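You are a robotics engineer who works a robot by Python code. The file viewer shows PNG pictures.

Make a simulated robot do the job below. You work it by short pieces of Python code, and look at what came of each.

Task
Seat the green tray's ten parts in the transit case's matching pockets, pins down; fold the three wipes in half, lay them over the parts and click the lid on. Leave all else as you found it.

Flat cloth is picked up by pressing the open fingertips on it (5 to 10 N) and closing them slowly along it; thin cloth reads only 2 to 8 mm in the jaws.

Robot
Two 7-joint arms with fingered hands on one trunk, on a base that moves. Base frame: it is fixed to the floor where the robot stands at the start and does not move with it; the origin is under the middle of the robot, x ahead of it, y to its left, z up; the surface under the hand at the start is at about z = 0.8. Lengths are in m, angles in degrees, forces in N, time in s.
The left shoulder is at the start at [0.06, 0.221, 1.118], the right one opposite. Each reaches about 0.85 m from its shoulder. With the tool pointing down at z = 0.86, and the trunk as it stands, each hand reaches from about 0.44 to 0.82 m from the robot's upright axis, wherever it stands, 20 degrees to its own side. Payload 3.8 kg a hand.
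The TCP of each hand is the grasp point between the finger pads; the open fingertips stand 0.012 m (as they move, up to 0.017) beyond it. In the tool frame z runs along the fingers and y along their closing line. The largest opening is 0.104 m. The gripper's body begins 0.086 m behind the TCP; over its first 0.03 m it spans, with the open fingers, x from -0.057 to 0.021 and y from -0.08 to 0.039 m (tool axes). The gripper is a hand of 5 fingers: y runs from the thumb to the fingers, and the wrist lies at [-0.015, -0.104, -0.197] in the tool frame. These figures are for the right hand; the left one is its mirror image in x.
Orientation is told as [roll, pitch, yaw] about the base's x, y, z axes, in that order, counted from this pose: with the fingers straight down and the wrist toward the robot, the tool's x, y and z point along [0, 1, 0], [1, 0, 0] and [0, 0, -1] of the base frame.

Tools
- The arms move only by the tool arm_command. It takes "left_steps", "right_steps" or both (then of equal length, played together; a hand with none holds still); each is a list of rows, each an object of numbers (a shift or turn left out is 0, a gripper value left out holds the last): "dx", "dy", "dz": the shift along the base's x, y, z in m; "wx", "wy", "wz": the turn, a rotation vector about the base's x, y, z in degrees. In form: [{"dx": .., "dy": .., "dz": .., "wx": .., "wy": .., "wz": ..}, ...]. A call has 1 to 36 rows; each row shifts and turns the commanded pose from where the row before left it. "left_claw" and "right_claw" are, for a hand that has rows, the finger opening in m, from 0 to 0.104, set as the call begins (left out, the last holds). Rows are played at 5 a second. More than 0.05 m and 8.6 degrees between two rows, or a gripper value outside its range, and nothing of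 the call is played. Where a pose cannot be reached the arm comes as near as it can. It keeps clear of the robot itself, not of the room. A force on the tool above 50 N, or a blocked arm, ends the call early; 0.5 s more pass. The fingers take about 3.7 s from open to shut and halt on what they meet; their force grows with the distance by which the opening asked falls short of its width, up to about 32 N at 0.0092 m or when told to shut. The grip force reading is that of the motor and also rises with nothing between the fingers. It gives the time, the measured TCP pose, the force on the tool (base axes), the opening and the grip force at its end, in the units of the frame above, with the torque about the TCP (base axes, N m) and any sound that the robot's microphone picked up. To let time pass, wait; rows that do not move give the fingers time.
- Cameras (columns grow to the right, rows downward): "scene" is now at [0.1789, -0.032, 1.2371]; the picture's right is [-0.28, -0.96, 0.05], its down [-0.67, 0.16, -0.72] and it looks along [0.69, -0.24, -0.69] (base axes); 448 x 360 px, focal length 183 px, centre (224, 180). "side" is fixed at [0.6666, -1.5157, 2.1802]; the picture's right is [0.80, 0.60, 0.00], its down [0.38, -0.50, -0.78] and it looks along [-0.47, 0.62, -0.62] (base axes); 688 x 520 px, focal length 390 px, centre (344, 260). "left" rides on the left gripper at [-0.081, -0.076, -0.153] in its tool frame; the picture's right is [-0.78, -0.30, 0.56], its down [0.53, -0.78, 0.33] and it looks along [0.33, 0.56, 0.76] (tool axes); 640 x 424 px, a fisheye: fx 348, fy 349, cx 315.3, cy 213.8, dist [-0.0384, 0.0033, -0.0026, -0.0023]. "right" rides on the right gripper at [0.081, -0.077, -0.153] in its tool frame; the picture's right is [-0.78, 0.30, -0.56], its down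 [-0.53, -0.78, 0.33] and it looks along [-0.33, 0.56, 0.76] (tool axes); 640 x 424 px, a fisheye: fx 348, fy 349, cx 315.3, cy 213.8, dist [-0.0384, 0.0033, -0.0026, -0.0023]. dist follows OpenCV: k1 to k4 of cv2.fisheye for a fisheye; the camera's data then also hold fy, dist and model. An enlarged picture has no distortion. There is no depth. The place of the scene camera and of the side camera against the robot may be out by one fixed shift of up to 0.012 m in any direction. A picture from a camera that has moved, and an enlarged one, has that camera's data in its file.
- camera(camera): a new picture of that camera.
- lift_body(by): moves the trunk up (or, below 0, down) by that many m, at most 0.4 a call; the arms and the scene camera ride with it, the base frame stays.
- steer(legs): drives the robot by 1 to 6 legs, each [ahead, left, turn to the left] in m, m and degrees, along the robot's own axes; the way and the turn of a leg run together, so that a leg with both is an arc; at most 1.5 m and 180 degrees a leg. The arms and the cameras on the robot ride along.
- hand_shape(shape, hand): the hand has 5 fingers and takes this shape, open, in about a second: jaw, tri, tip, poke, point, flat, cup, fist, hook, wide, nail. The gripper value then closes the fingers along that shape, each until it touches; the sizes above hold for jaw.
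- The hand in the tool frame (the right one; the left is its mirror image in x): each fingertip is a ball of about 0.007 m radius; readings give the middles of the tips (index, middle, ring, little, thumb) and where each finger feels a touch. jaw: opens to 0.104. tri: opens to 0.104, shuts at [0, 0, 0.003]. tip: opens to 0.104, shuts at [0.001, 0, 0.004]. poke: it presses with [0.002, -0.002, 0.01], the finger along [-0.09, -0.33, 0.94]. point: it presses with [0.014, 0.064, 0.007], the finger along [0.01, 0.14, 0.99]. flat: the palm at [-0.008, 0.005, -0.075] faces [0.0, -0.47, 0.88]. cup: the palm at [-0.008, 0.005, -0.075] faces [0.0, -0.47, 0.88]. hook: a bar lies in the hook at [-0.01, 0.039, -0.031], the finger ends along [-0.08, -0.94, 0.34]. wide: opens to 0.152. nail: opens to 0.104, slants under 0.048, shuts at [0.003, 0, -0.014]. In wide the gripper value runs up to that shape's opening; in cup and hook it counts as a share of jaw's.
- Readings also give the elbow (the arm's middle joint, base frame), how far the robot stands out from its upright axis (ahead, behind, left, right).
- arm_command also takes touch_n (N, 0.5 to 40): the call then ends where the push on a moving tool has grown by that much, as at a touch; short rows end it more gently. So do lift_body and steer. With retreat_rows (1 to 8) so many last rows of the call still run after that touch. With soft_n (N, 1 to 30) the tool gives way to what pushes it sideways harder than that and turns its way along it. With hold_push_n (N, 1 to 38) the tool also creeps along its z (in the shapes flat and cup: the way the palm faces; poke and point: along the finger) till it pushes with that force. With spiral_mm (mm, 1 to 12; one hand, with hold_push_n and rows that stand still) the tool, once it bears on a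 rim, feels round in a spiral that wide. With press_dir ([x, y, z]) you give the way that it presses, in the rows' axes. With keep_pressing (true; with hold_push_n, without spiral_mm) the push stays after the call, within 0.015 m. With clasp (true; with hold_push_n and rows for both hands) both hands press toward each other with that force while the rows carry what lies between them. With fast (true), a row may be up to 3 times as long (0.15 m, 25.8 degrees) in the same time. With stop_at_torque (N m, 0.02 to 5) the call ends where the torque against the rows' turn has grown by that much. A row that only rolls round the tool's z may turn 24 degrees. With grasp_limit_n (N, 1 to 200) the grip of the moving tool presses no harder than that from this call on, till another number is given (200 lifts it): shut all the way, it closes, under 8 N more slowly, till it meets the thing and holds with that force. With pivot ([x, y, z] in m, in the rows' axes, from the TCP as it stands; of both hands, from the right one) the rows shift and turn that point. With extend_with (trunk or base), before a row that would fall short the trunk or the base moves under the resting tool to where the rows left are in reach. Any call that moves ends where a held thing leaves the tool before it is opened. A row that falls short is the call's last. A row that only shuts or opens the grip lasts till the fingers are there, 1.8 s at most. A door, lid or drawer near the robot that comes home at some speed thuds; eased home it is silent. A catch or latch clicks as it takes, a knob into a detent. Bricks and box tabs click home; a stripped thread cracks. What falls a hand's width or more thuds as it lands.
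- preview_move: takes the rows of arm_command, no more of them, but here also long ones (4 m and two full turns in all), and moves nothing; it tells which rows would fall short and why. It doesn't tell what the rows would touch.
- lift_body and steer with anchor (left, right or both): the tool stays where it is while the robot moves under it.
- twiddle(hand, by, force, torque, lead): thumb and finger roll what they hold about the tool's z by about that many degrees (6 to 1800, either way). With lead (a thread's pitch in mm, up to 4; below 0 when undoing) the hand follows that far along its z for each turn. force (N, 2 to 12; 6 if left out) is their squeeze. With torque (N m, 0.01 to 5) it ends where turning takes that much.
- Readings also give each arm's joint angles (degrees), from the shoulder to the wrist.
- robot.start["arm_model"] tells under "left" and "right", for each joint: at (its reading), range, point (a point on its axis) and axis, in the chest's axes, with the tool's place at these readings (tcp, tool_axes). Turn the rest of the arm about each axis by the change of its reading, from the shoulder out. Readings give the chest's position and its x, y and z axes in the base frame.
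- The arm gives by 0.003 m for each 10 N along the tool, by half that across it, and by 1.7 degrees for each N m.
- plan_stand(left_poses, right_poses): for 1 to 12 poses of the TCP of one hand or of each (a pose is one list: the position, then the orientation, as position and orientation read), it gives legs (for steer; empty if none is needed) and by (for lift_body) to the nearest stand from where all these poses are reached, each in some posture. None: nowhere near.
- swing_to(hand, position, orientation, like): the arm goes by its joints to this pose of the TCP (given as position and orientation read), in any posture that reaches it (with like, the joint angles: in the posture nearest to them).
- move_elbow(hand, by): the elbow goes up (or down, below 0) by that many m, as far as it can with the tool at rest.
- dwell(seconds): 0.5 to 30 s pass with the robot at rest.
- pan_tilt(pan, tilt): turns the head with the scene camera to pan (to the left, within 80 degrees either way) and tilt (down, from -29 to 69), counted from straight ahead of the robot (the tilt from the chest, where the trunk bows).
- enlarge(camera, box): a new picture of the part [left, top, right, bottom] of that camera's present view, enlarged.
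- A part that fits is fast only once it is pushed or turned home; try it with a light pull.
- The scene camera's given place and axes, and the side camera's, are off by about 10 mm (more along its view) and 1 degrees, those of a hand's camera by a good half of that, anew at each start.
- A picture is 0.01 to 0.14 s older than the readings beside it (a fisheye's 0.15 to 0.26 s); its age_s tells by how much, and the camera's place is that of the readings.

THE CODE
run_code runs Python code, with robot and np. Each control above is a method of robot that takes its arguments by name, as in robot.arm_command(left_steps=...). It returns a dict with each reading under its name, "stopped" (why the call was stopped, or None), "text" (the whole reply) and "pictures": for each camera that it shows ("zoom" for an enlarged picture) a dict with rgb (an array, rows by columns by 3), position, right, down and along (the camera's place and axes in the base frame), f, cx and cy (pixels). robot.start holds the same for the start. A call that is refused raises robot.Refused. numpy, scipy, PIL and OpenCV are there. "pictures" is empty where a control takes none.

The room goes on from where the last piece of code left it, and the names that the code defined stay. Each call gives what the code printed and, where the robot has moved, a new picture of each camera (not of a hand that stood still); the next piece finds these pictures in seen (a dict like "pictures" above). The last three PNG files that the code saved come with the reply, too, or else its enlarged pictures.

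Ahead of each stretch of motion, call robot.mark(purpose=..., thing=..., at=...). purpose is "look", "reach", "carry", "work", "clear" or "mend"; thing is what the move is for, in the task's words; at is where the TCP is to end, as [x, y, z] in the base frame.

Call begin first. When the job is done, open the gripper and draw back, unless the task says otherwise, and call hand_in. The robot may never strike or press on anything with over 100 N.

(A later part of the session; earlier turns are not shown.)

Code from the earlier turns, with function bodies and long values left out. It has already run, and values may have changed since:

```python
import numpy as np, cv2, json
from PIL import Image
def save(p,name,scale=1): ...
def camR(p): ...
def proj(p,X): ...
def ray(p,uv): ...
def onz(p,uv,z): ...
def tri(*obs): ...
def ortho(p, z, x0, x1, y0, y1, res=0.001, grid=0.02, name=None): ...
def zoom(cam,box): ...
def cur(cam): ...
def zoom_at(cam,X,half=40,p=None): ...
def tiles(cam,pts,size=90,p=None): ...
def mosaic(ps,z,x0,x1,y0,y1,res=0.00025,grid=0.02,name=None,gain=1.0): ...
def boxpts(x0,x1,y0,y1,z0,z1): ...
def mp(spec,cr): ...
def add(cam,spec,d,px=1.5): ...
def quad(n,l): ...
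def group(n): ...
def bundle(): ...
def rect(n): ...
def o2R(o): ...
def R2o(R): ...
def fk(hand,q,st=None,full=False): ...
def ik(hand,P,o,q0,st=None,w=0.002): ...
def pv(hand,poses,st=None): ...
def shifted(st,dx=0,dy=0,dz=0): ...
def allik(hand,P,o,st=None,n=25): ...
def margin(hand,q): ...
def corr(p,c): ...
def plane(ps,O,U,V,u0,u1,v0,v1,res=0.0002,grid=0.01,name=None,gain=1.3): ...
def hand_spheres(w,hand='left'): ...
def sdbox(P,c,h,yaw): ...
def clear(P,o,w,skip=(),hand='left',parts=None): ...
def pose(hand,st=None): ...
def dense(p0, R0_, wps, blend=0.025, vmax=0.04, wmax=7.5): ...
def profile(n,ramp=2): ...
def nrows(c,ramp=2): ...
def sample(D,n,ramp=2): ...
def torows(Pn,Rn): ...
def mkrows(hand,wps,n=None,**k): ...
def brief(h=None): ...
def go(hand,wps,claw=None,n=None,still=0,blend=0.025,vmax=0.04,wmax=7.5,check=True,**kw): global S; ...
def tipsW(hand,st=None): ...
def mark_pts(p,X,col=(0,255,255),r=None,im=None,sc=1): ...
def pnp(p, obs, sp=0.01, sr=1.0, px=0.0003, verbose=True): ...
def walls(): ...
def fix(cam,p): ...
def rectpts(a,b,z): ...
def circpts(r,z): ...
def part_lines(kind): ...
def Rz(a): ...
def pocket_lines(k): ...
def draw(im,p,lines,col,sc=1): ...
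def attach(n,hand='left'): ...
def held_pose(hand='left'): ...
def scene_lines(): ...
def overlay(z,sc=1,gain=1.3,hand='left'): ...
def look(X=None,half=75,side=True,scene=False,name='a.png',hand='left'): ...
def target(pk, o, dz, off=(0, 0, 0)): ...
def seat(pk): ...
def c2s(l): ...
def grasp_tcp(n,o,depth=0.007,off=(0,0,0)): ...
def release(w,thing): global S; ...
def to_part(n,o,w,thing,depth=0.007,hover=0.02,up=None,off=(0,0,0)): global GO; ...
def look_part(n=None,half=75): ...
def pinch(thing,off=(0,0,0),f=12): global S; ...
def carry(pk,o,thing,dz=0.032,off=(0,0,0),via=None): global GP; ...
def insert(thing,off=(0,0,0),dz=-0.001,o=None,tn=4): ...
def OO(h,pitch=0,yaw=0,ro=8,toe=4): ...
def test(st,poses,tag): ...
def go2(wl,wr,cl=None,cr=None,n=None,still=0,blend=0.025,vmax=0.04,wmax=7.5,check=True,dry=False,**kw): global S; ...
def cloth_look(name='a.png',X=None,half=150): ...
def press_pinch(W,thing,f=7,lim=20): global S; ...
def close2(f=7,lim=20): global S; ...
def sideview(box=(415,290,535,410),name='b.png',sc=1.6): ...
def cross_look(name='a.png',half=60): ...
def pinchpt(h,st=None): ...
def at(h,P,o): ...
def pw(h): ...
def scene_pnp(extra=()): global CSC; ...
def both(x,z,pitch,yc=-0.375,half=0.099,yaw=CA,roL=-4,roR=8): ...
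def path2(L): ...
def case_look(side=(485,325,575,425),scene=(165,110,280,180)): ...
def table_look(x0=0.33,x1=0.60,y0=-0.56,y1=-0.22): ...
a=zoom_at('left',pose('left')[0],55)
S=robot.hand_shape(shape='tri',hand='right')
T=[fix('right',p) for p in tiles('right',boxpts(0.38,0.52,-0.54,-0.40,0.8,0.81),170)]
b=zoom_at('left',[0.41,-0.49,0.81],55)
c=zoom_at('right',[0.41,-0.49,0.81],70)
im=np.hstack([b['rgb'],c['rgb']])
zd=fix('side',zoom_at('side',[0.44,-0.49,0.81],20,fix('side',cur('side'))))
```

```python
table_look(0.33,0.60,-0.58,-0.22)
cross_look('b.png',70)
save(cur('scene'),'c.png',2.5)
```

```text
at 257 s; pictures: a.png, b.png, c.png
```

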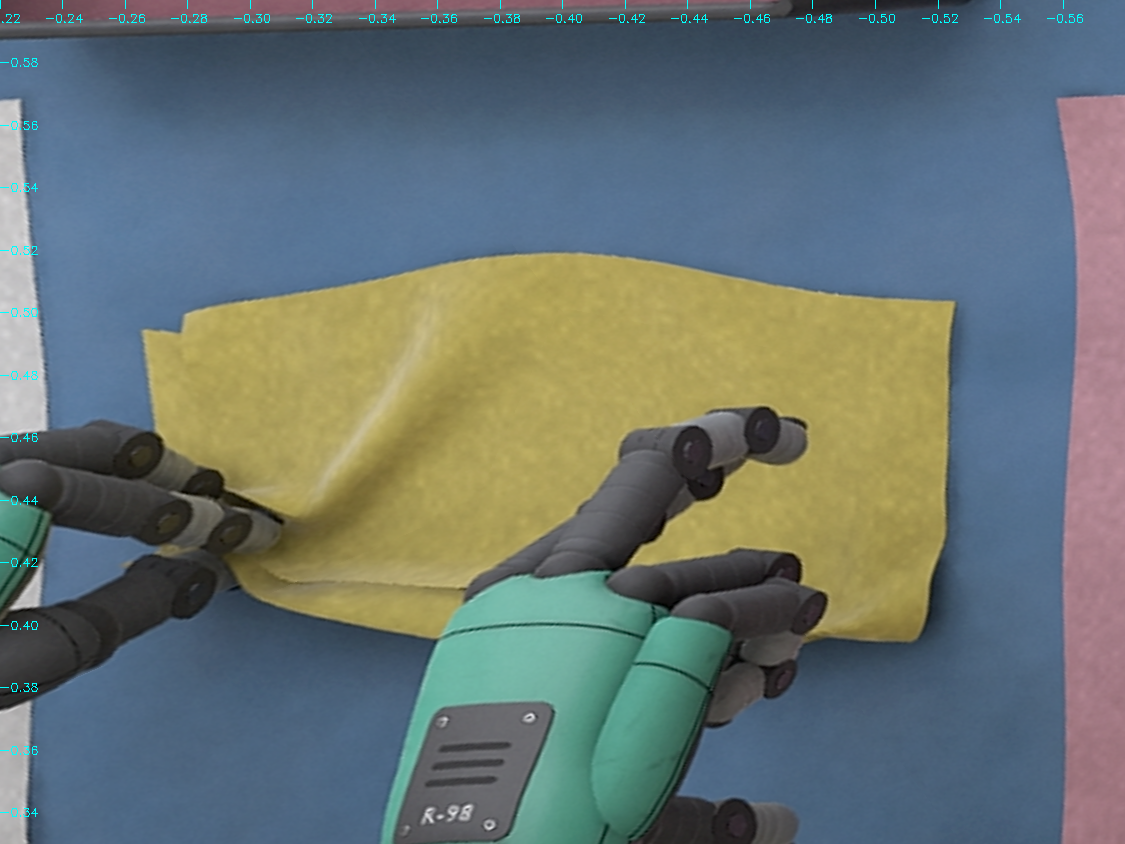

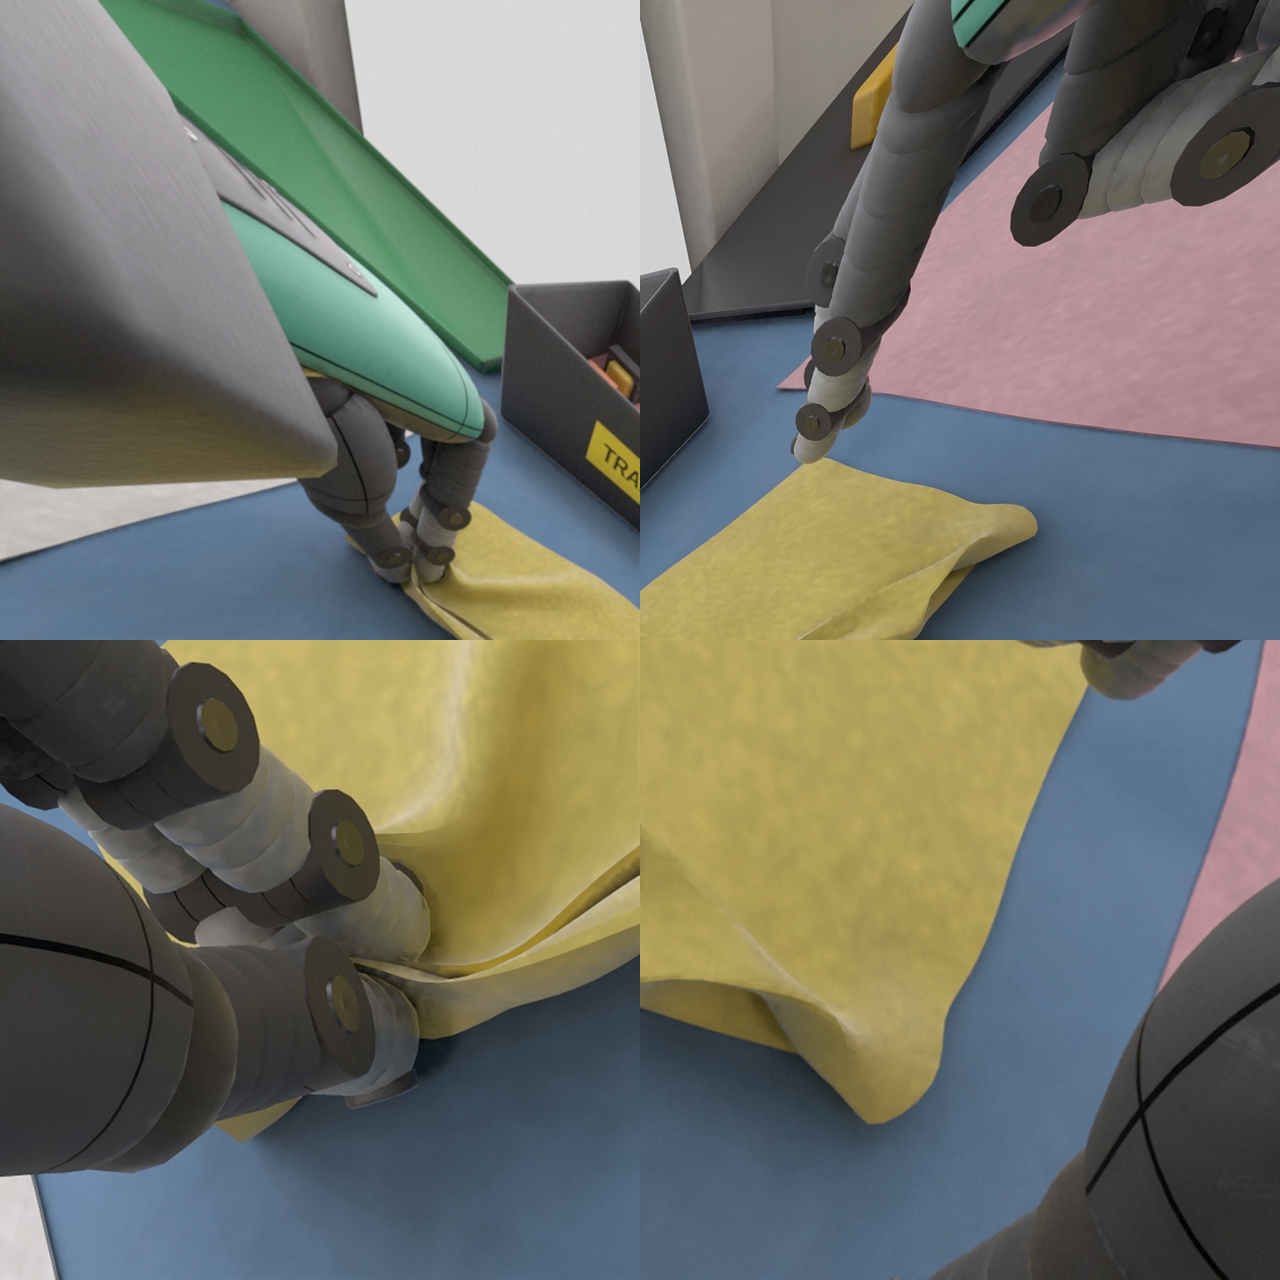

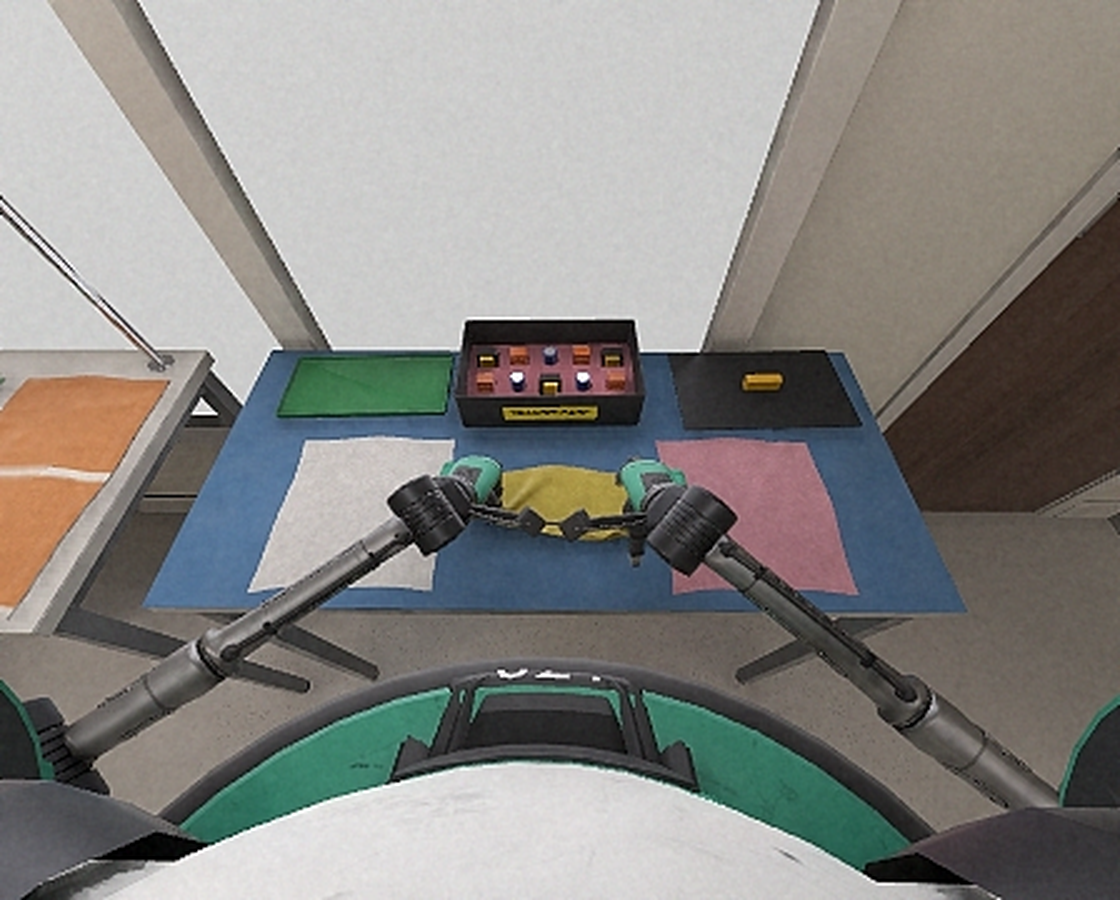

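```python
robot.mark(purpose='reach',thing='yellow wipe, right end of its fold',at=[0.407,-0.498,0.822])
go('right',[([0.407,-0.498,0.829],[0.5,-0.8,3])],claw=0.034,n=8,still=2)
print(S['right_fingertips'])
cross_look('b.png',60)
```

```text
right t 260.5 [0.4068, -0.4979, 0.8284] [0.2, -1.1, 2.9] F [0.2, -0.2, 0.4] gap 0.0328 grip 0.1 q [-3, 31, -42, 115, -9, -64, 51]
   right joints allow a turn about the tool's z of: [70.0, -240.0]
[[0.0085, 0.0245, 0.0041], [-0.0095, 0.0239, 0.0034], [-0.0244, -0.0068, -0.0542], [-0.036, -0.0081, -0.0616], [0.0004, -0.0255, 0.0026]]
at 261 s; pictures: scene, right, side, b.png
```

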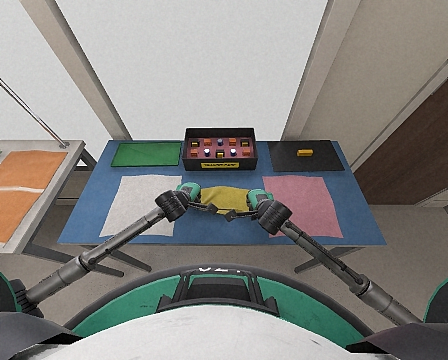

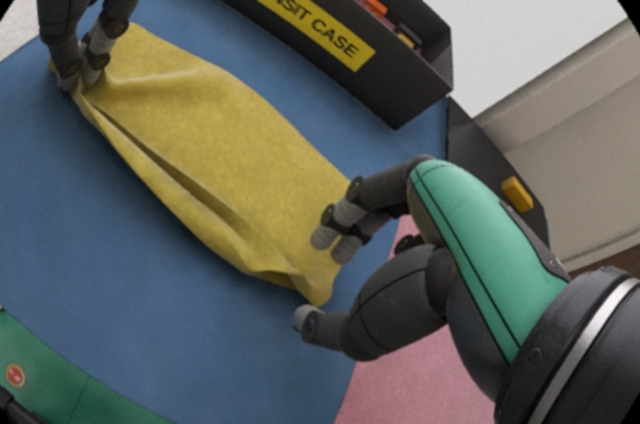

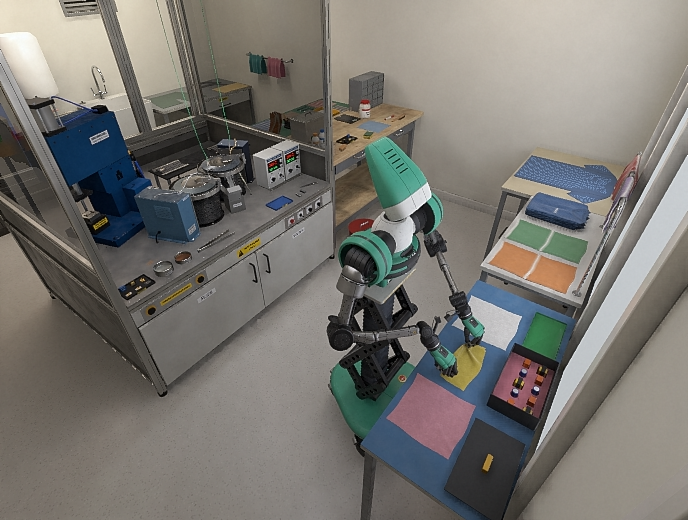

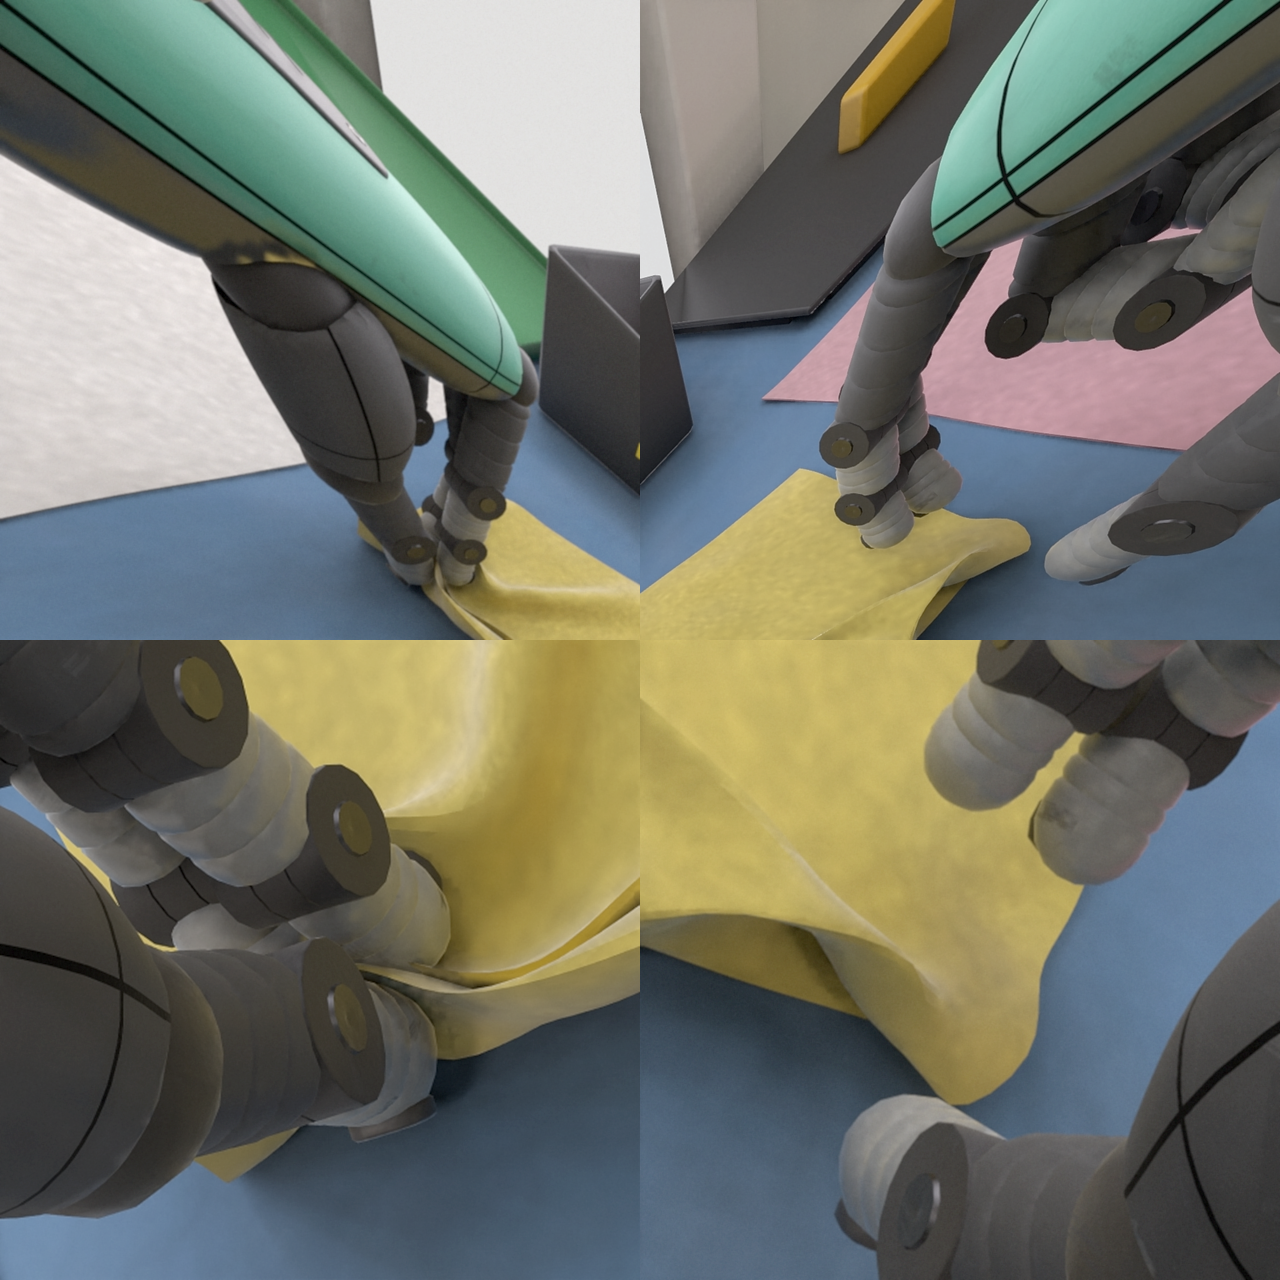

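```python
robot.mark(purpose='work',thing='pinch the yellow wipe at the right end of its fold',at=[0.411,-0.498,0.816])
rows=mkrows('right',[([0.4055,-0.498,0.817],[0.5,-0.8,3])],n=3)[0]+[{'dx':0.}]*3
S=robot.arm_command(right_steps=rows,hold_push_n=5,press_dir=[0,0,-1]); brief('right'); print(S['right_ft_torque'])
cross_look('b.png',50)
```

```text
right t 262.1 [0.4059, -0.4986, 0.8138] [0.2, -0.9, 3.3] F [0.3, -1.1, 4.7] gap 0.0336 grip 0.0 q [-3, 31, -42, 113, -9, -62, 51]
   right joints allow a turn about the tool's z of: [70.0, -240.0]
[-0.05, -0.09, -0.06]
at 262 s; pictures: scene, right, side, b.png
```

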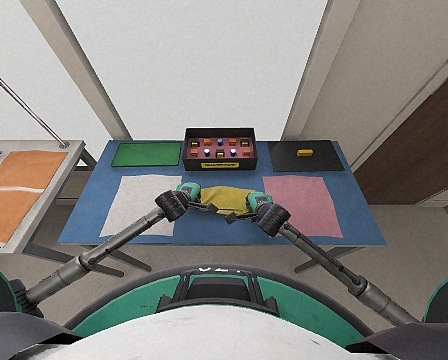

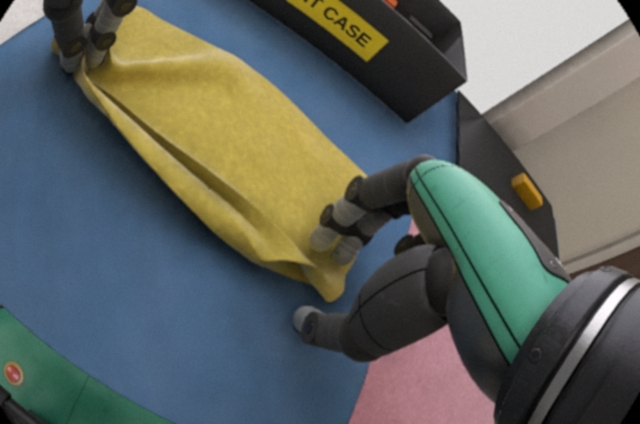

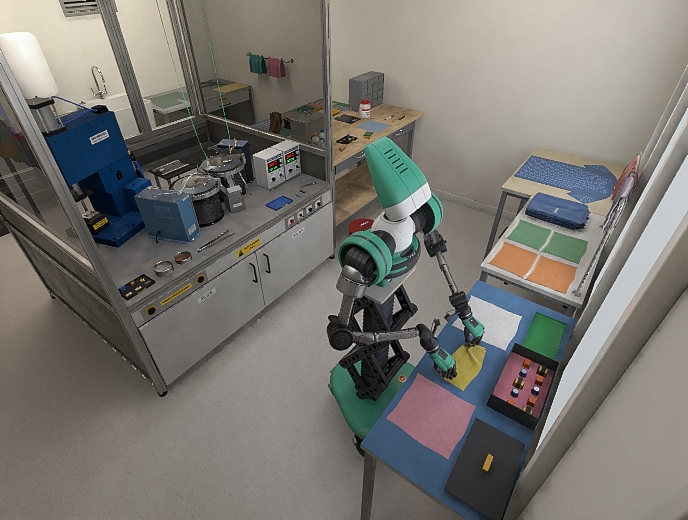

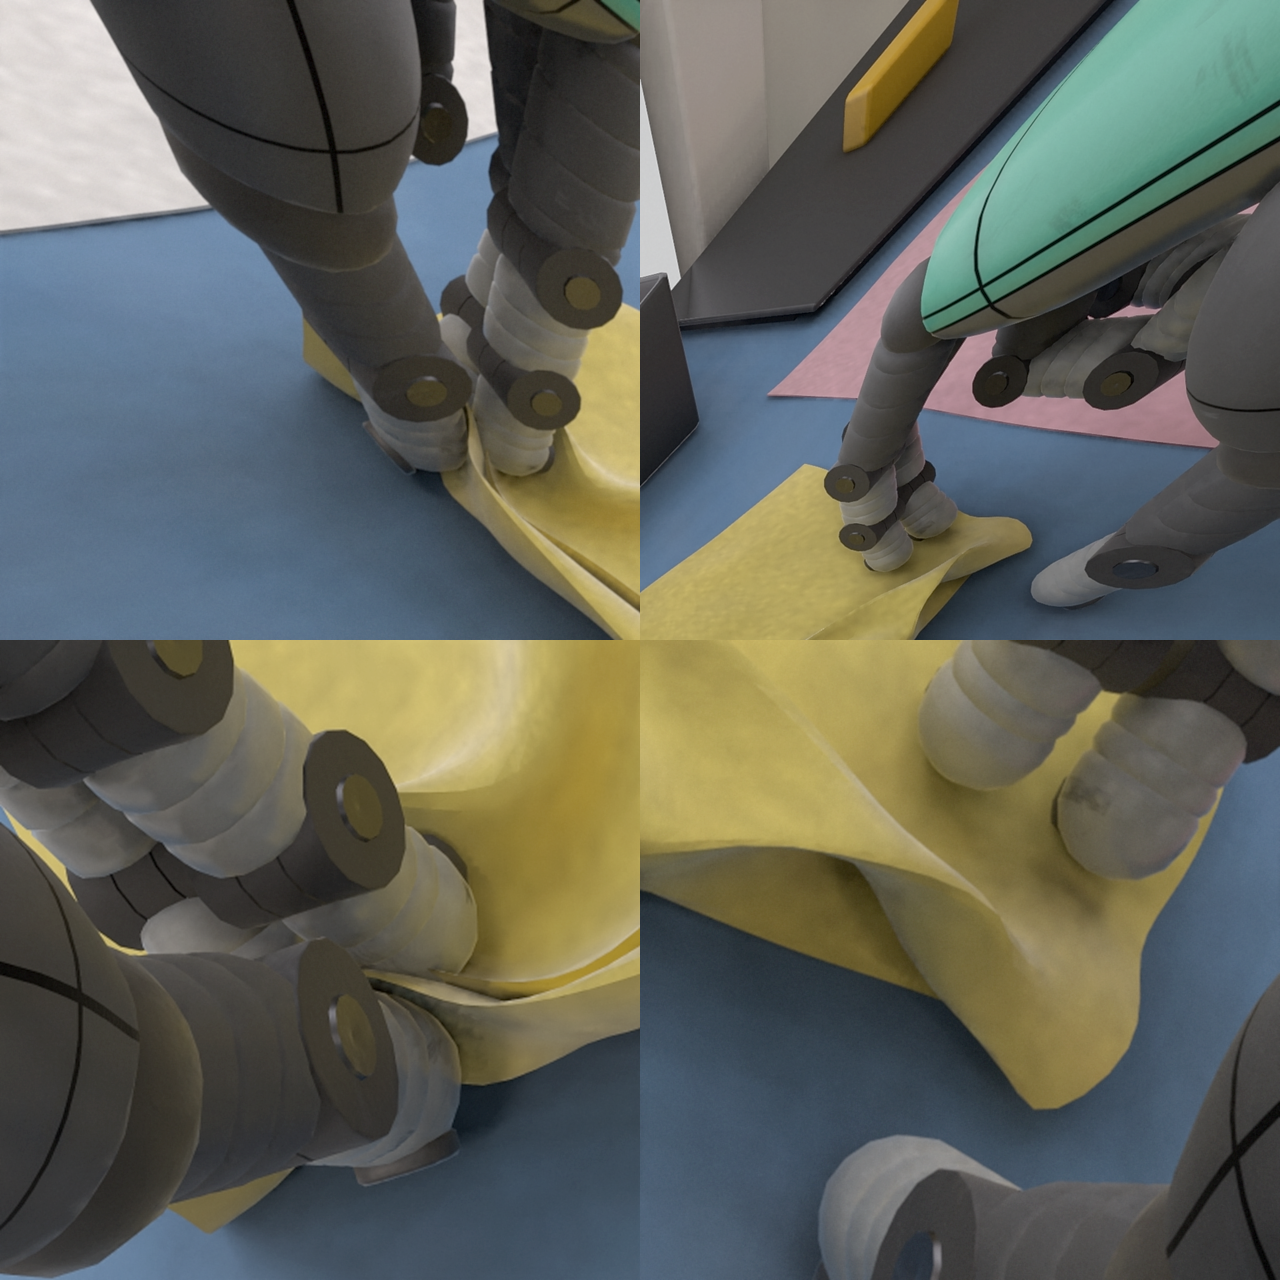

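```python
rows=[{'dx':0.0}]+[{'dx':0.0016}]*6+[{'dx':0.}]*3
S=robot.arm_command(right_steps=rows,right_claw=0.0,hold_push_n=4,press_dir=[0,0,-1],grasp_limit_n=24); brief('right'); print(S['right_ft_torque'],S['right_fingertips'])
cross_look('b.png',50); table_look(0.33,0.60,-0.58,-0.22)
```

```text
right t 265.8 [0.4147, -0.4972, 0.8143] [0.5, -0.6, 3.4] F [-1.4, 1.1, 4.7] gap 0.0 grip 23.6 q [-2, 30, -42, 111, -7, -62, 50]
   right_touch: [-, -, -, -, [0.0032, -0.0137, 0.0134]]
   right joints allow a turn about the tool's z of: [70.0, -230.0]
[0.02, 0.1, -0.01] [[0.0088, 0.0015, 0.0043], [-0.0101, 0.0022, 0.0024], [-0.0253, -0.0043, -0.0664], [-0.0365, -0.0061, -0.0694], [-0.0003, -0.0088, 0.0042]]
at 266 s; pictures: scene, right, side, b.png, a.png
```

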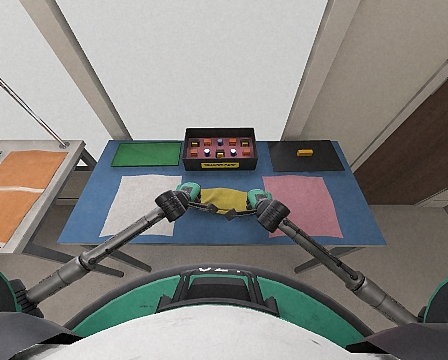

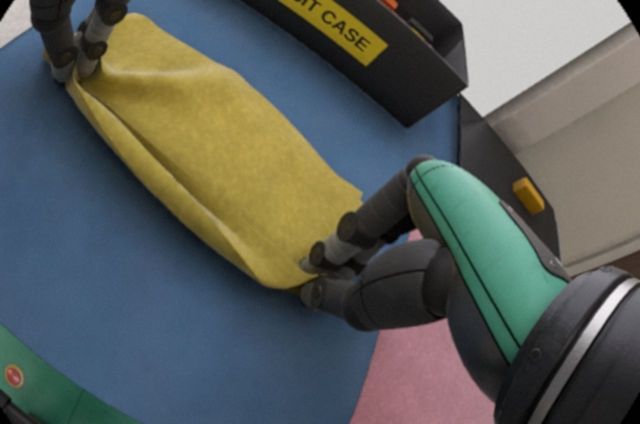

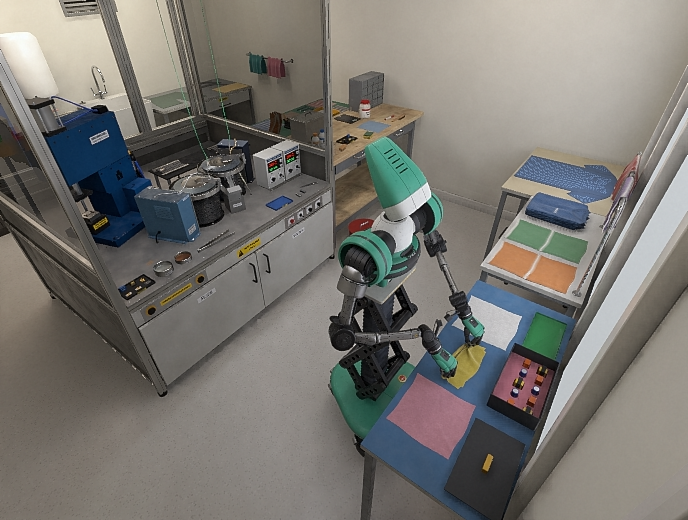

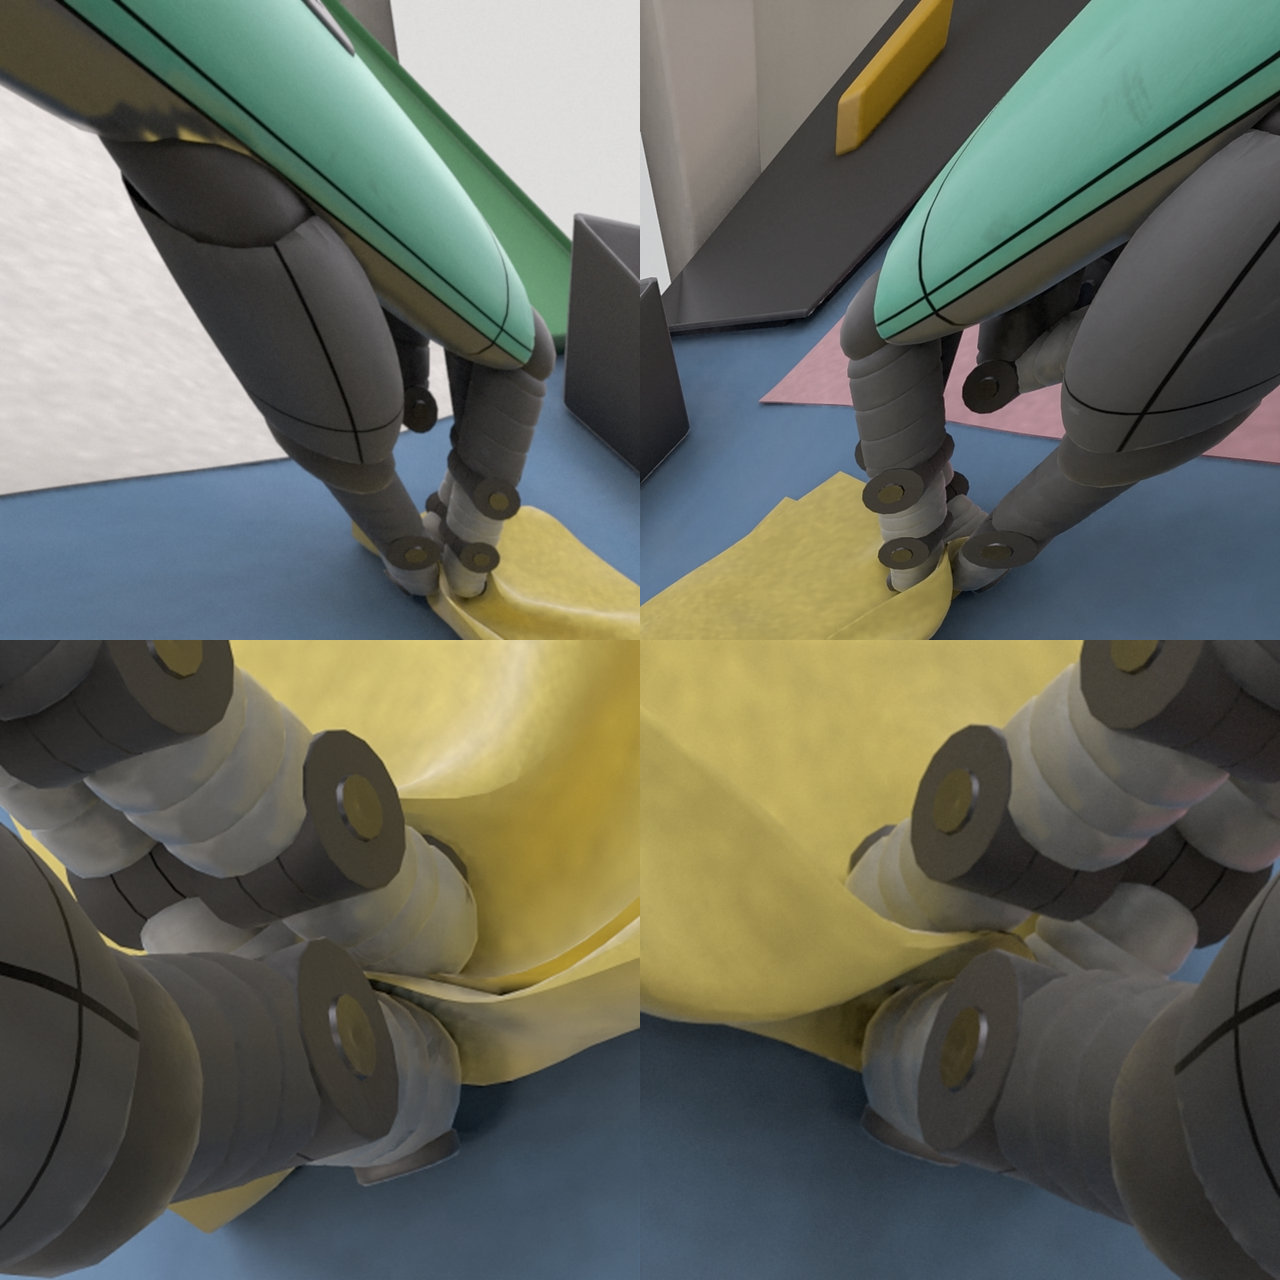

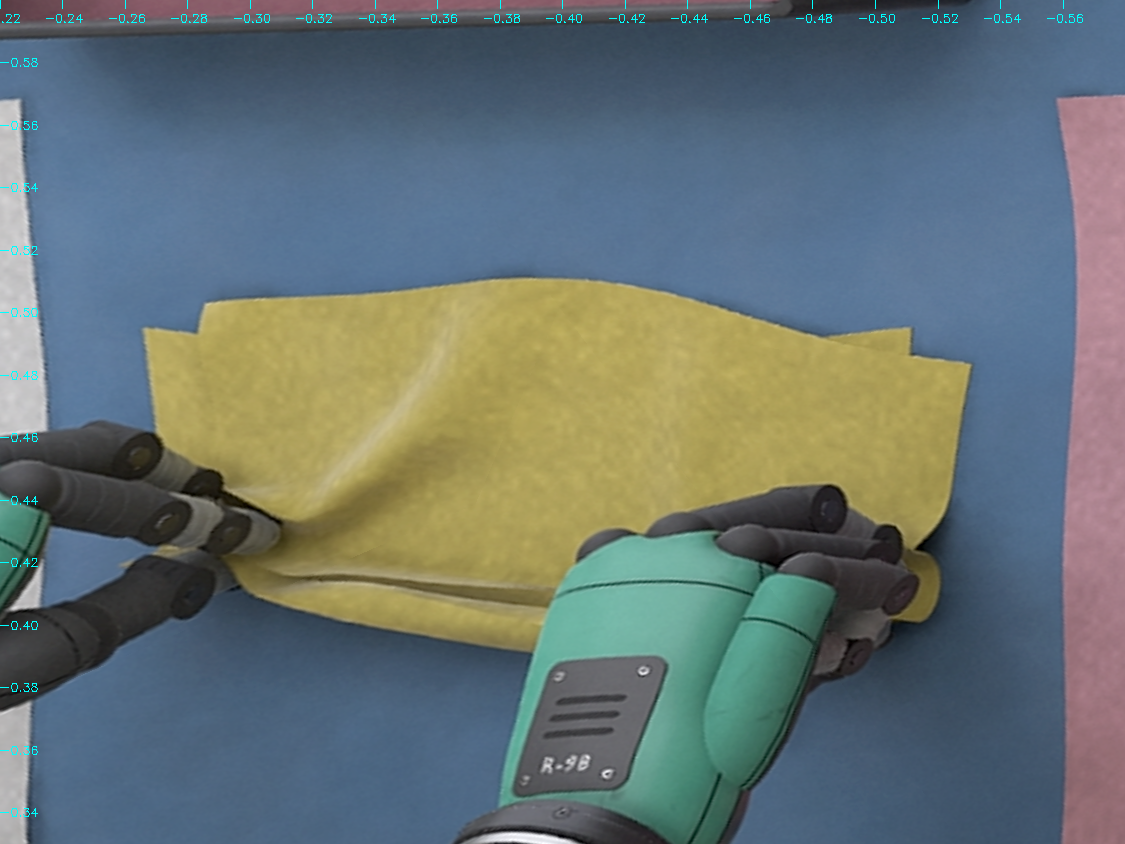

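```python
PP={h:pinchpt(h) for h in ('left','right')}; print(PP,pw('left'),pw('right'))
robot.mark(purpose='carry',thing='folded yellow wipe to the transit case',at=[0.52,-0.38,1.02])
L=[both(0.425,0.85,-1,yc=-0.398,half=0.099,yaw=-2,roL=0,roR=0.5),both(0.45,0.93,-3,yc=-0.392,half=0.099,yaw=0,roL=-2,roR=3),both(0.53,1.02,-7,yc=-0.382,half=0.099,roL=-3,roR=4)]
wl,wr=path2(L)
go2(wl,wr,vmax=0.022)
case_look(side=(420,300,560,420),scene=(165,110,285,220))
```

```text
{'left': array([ 0.0007, -0.0057,  0.0041]), 'right': array([-0.0005, -0.0035,  0.0038])} [ 0.4272 -0.2983  0.8132] [ 0.4113 -0.4978  0.8105]
left t 269.0 [0.533, -0.2825, 1.0238] [-2.8, -7.2, -2.2] F [-0.2, 0.0, -0.4] gap 0.0 grip 23.9 q [23, 30, -33, 120, 14, -82, 41]
right t 269.0 [0.536, -0.4814, 1.023] [3.9, -7.1, 4.4] F [-0.1, 0.4, 0.3] gap 0.0 grip 24.1 q [23, 23, -33, 117, 11, -82, 37]
   left joints allow a turn about the tool's z of: [220.0, -70.0]
   right joints allow a turn about the tool's z of: [70.0, -220.0]
at 270 s; pictures: scene, right, left, side, a.png, b.png, c.png
```

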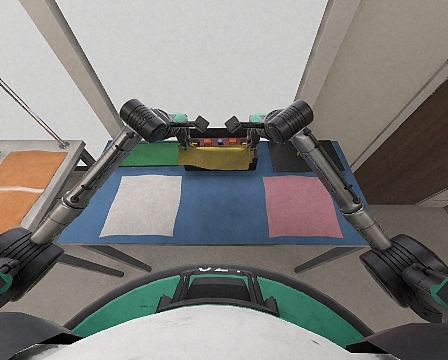

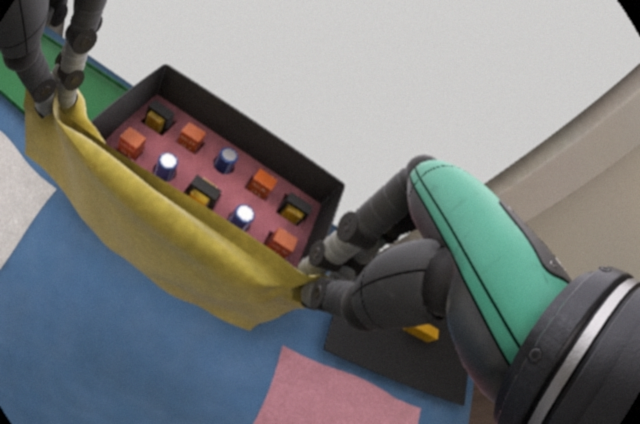

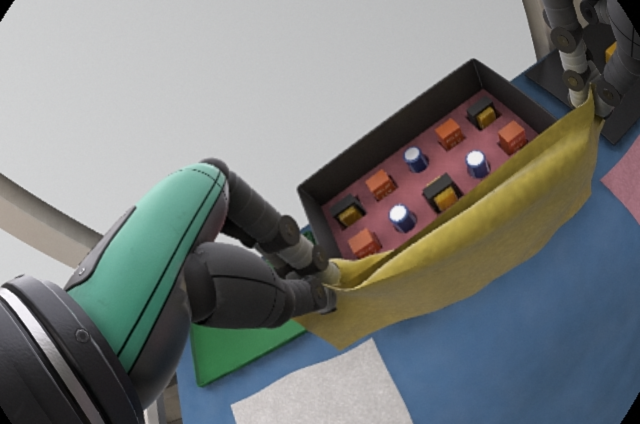

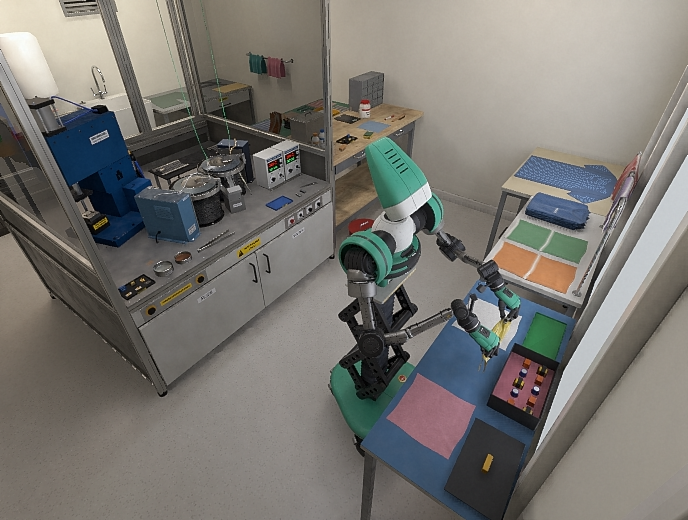

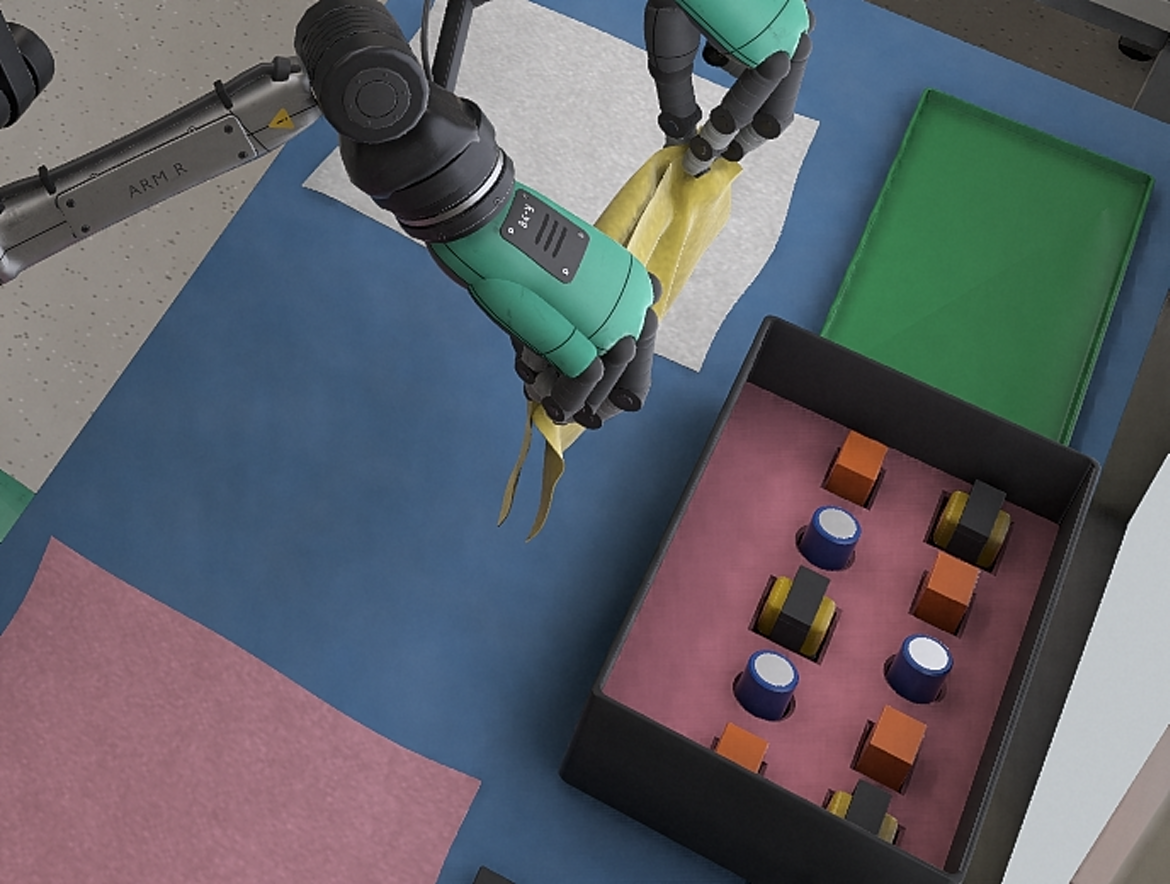

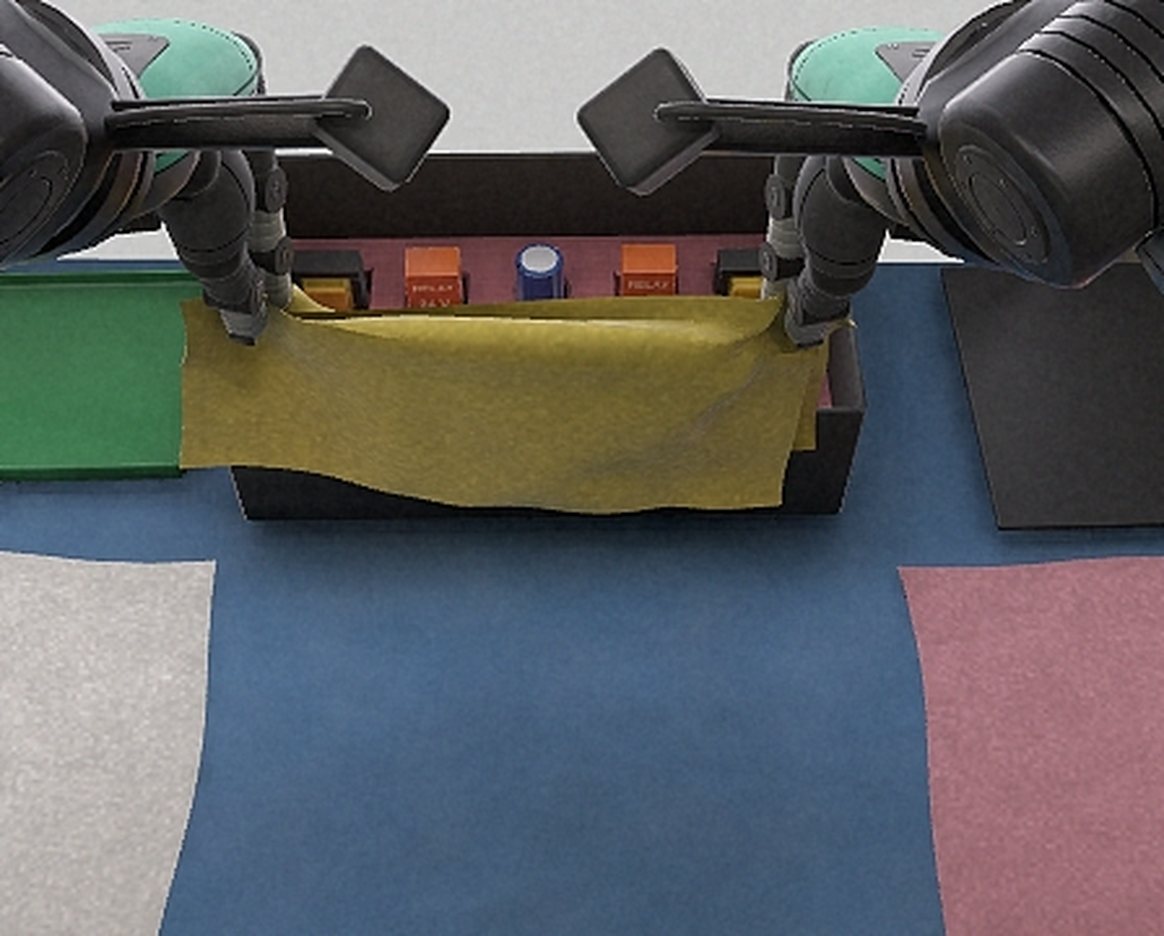

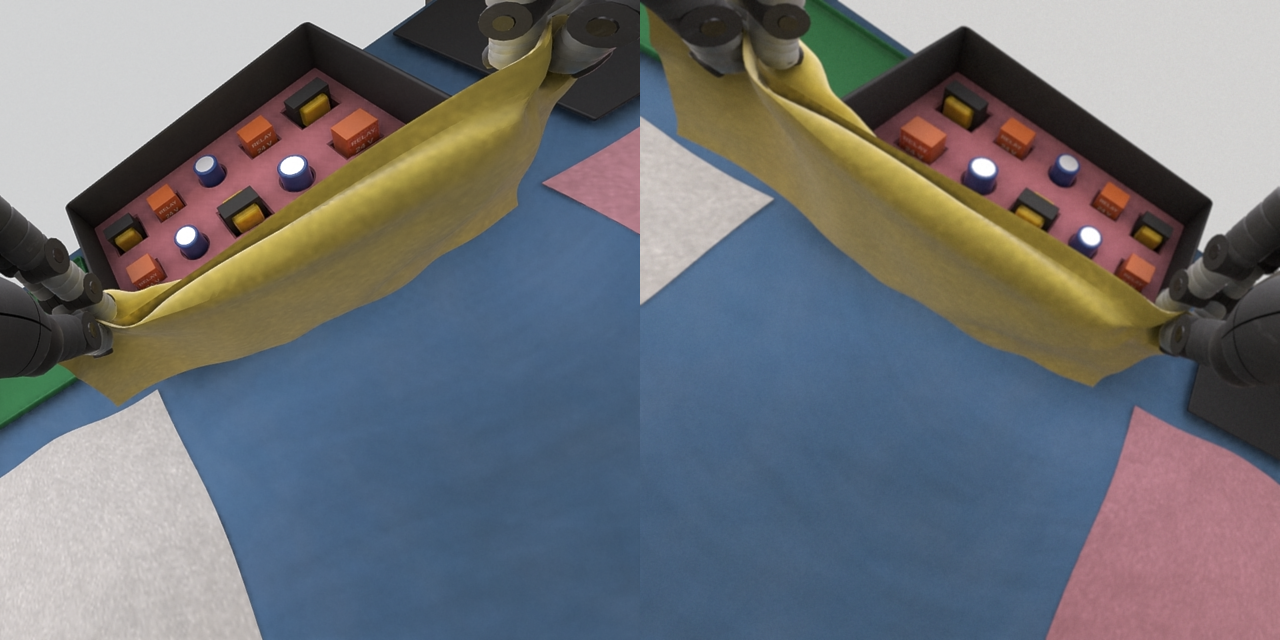

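```python
zs=fix('scene',zoom('scene',(165,110,285,220))); print(zs['rgb'].shape)
zd=fix('side',zoom('side',(420,300,560,420))); print(zd['rgb'].shape)
zl=fix('left',zoom('left',[250,100,600,400])); zr=fix('right',zoom('right',[40,100,390,400])); print(zl['rgb'].shape)
```

```text
(360, 448, 3)
(520, 688, 3)
(640, 640, 3)
at 270 s; pictures: 657_zoom.png, 658_zoom.png, 659_zoom.png
```

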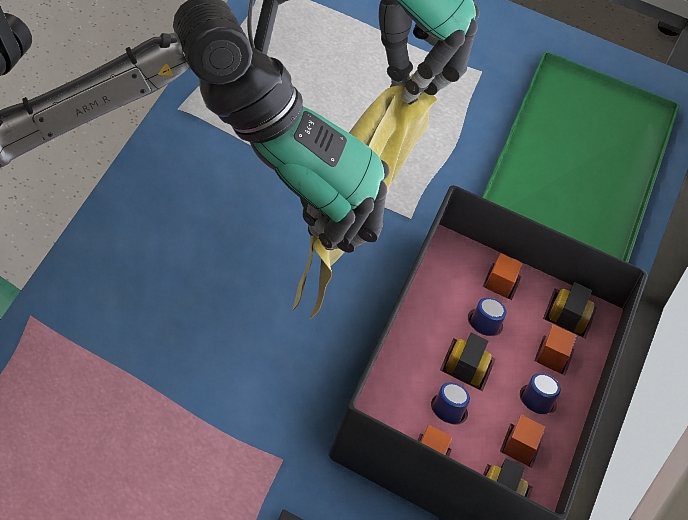

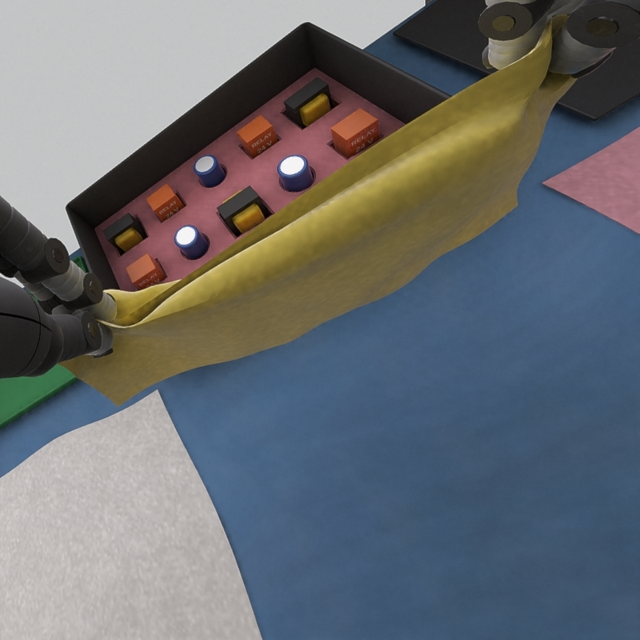

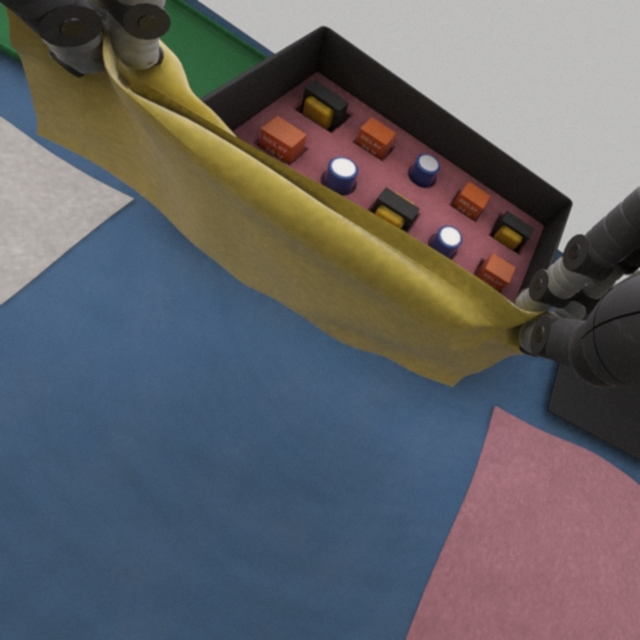

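```python
k=2.6
print('left near',tri((zs,(180/k,468/k)),(zl,(121,405)),(zr,(39,134))))
print('right near',tri((zs,(780/k,506/k)),(zl,(518,206)),(zr,(454,387)),(zd,(294,309))))
print('right far',tri((zs,(815/k,449/k)),(zd,(311,318))))
def onx(p,uv,x):
    d=ray(p,uv); o=np.array(p['position']); return o+d*(x-o[0])/d[0]
for uv in [(600,513),(450,505),(300,468),(185,300),(855,322),(550,320)]: print(uv,onx(zs,(uv[0]/k,uv[1]/k),0.523).round(3))
```

```text
left near (array([ 0.5256, -0.2377,  0.9227]), array([0.0008, 0.0009, 0.0004]))
right near (array([ 0.5249, -0.4861,  0.9068]), array([0.0019, 0.0019, 0.0013, 0.002 ]))
right far (array([ 0.5425, -0.4988,  0.9223]), array([0.0016, 0.0016]))
(600, 513) [ 0.523 -0.41   0.9  ]
(450, 505) [ 0.523 -0.347  0.904]
(300, 468) [ 0.523 -0.287  0.927]
(185, 300) [ 0.523 -0.259  1.021]
(855, 322) [ 0.523 -0.5    1.014]
(550, 320) [ 0.523 -0.39   1.013]
at 270 s; pictures: none, as the robot has not moved
```

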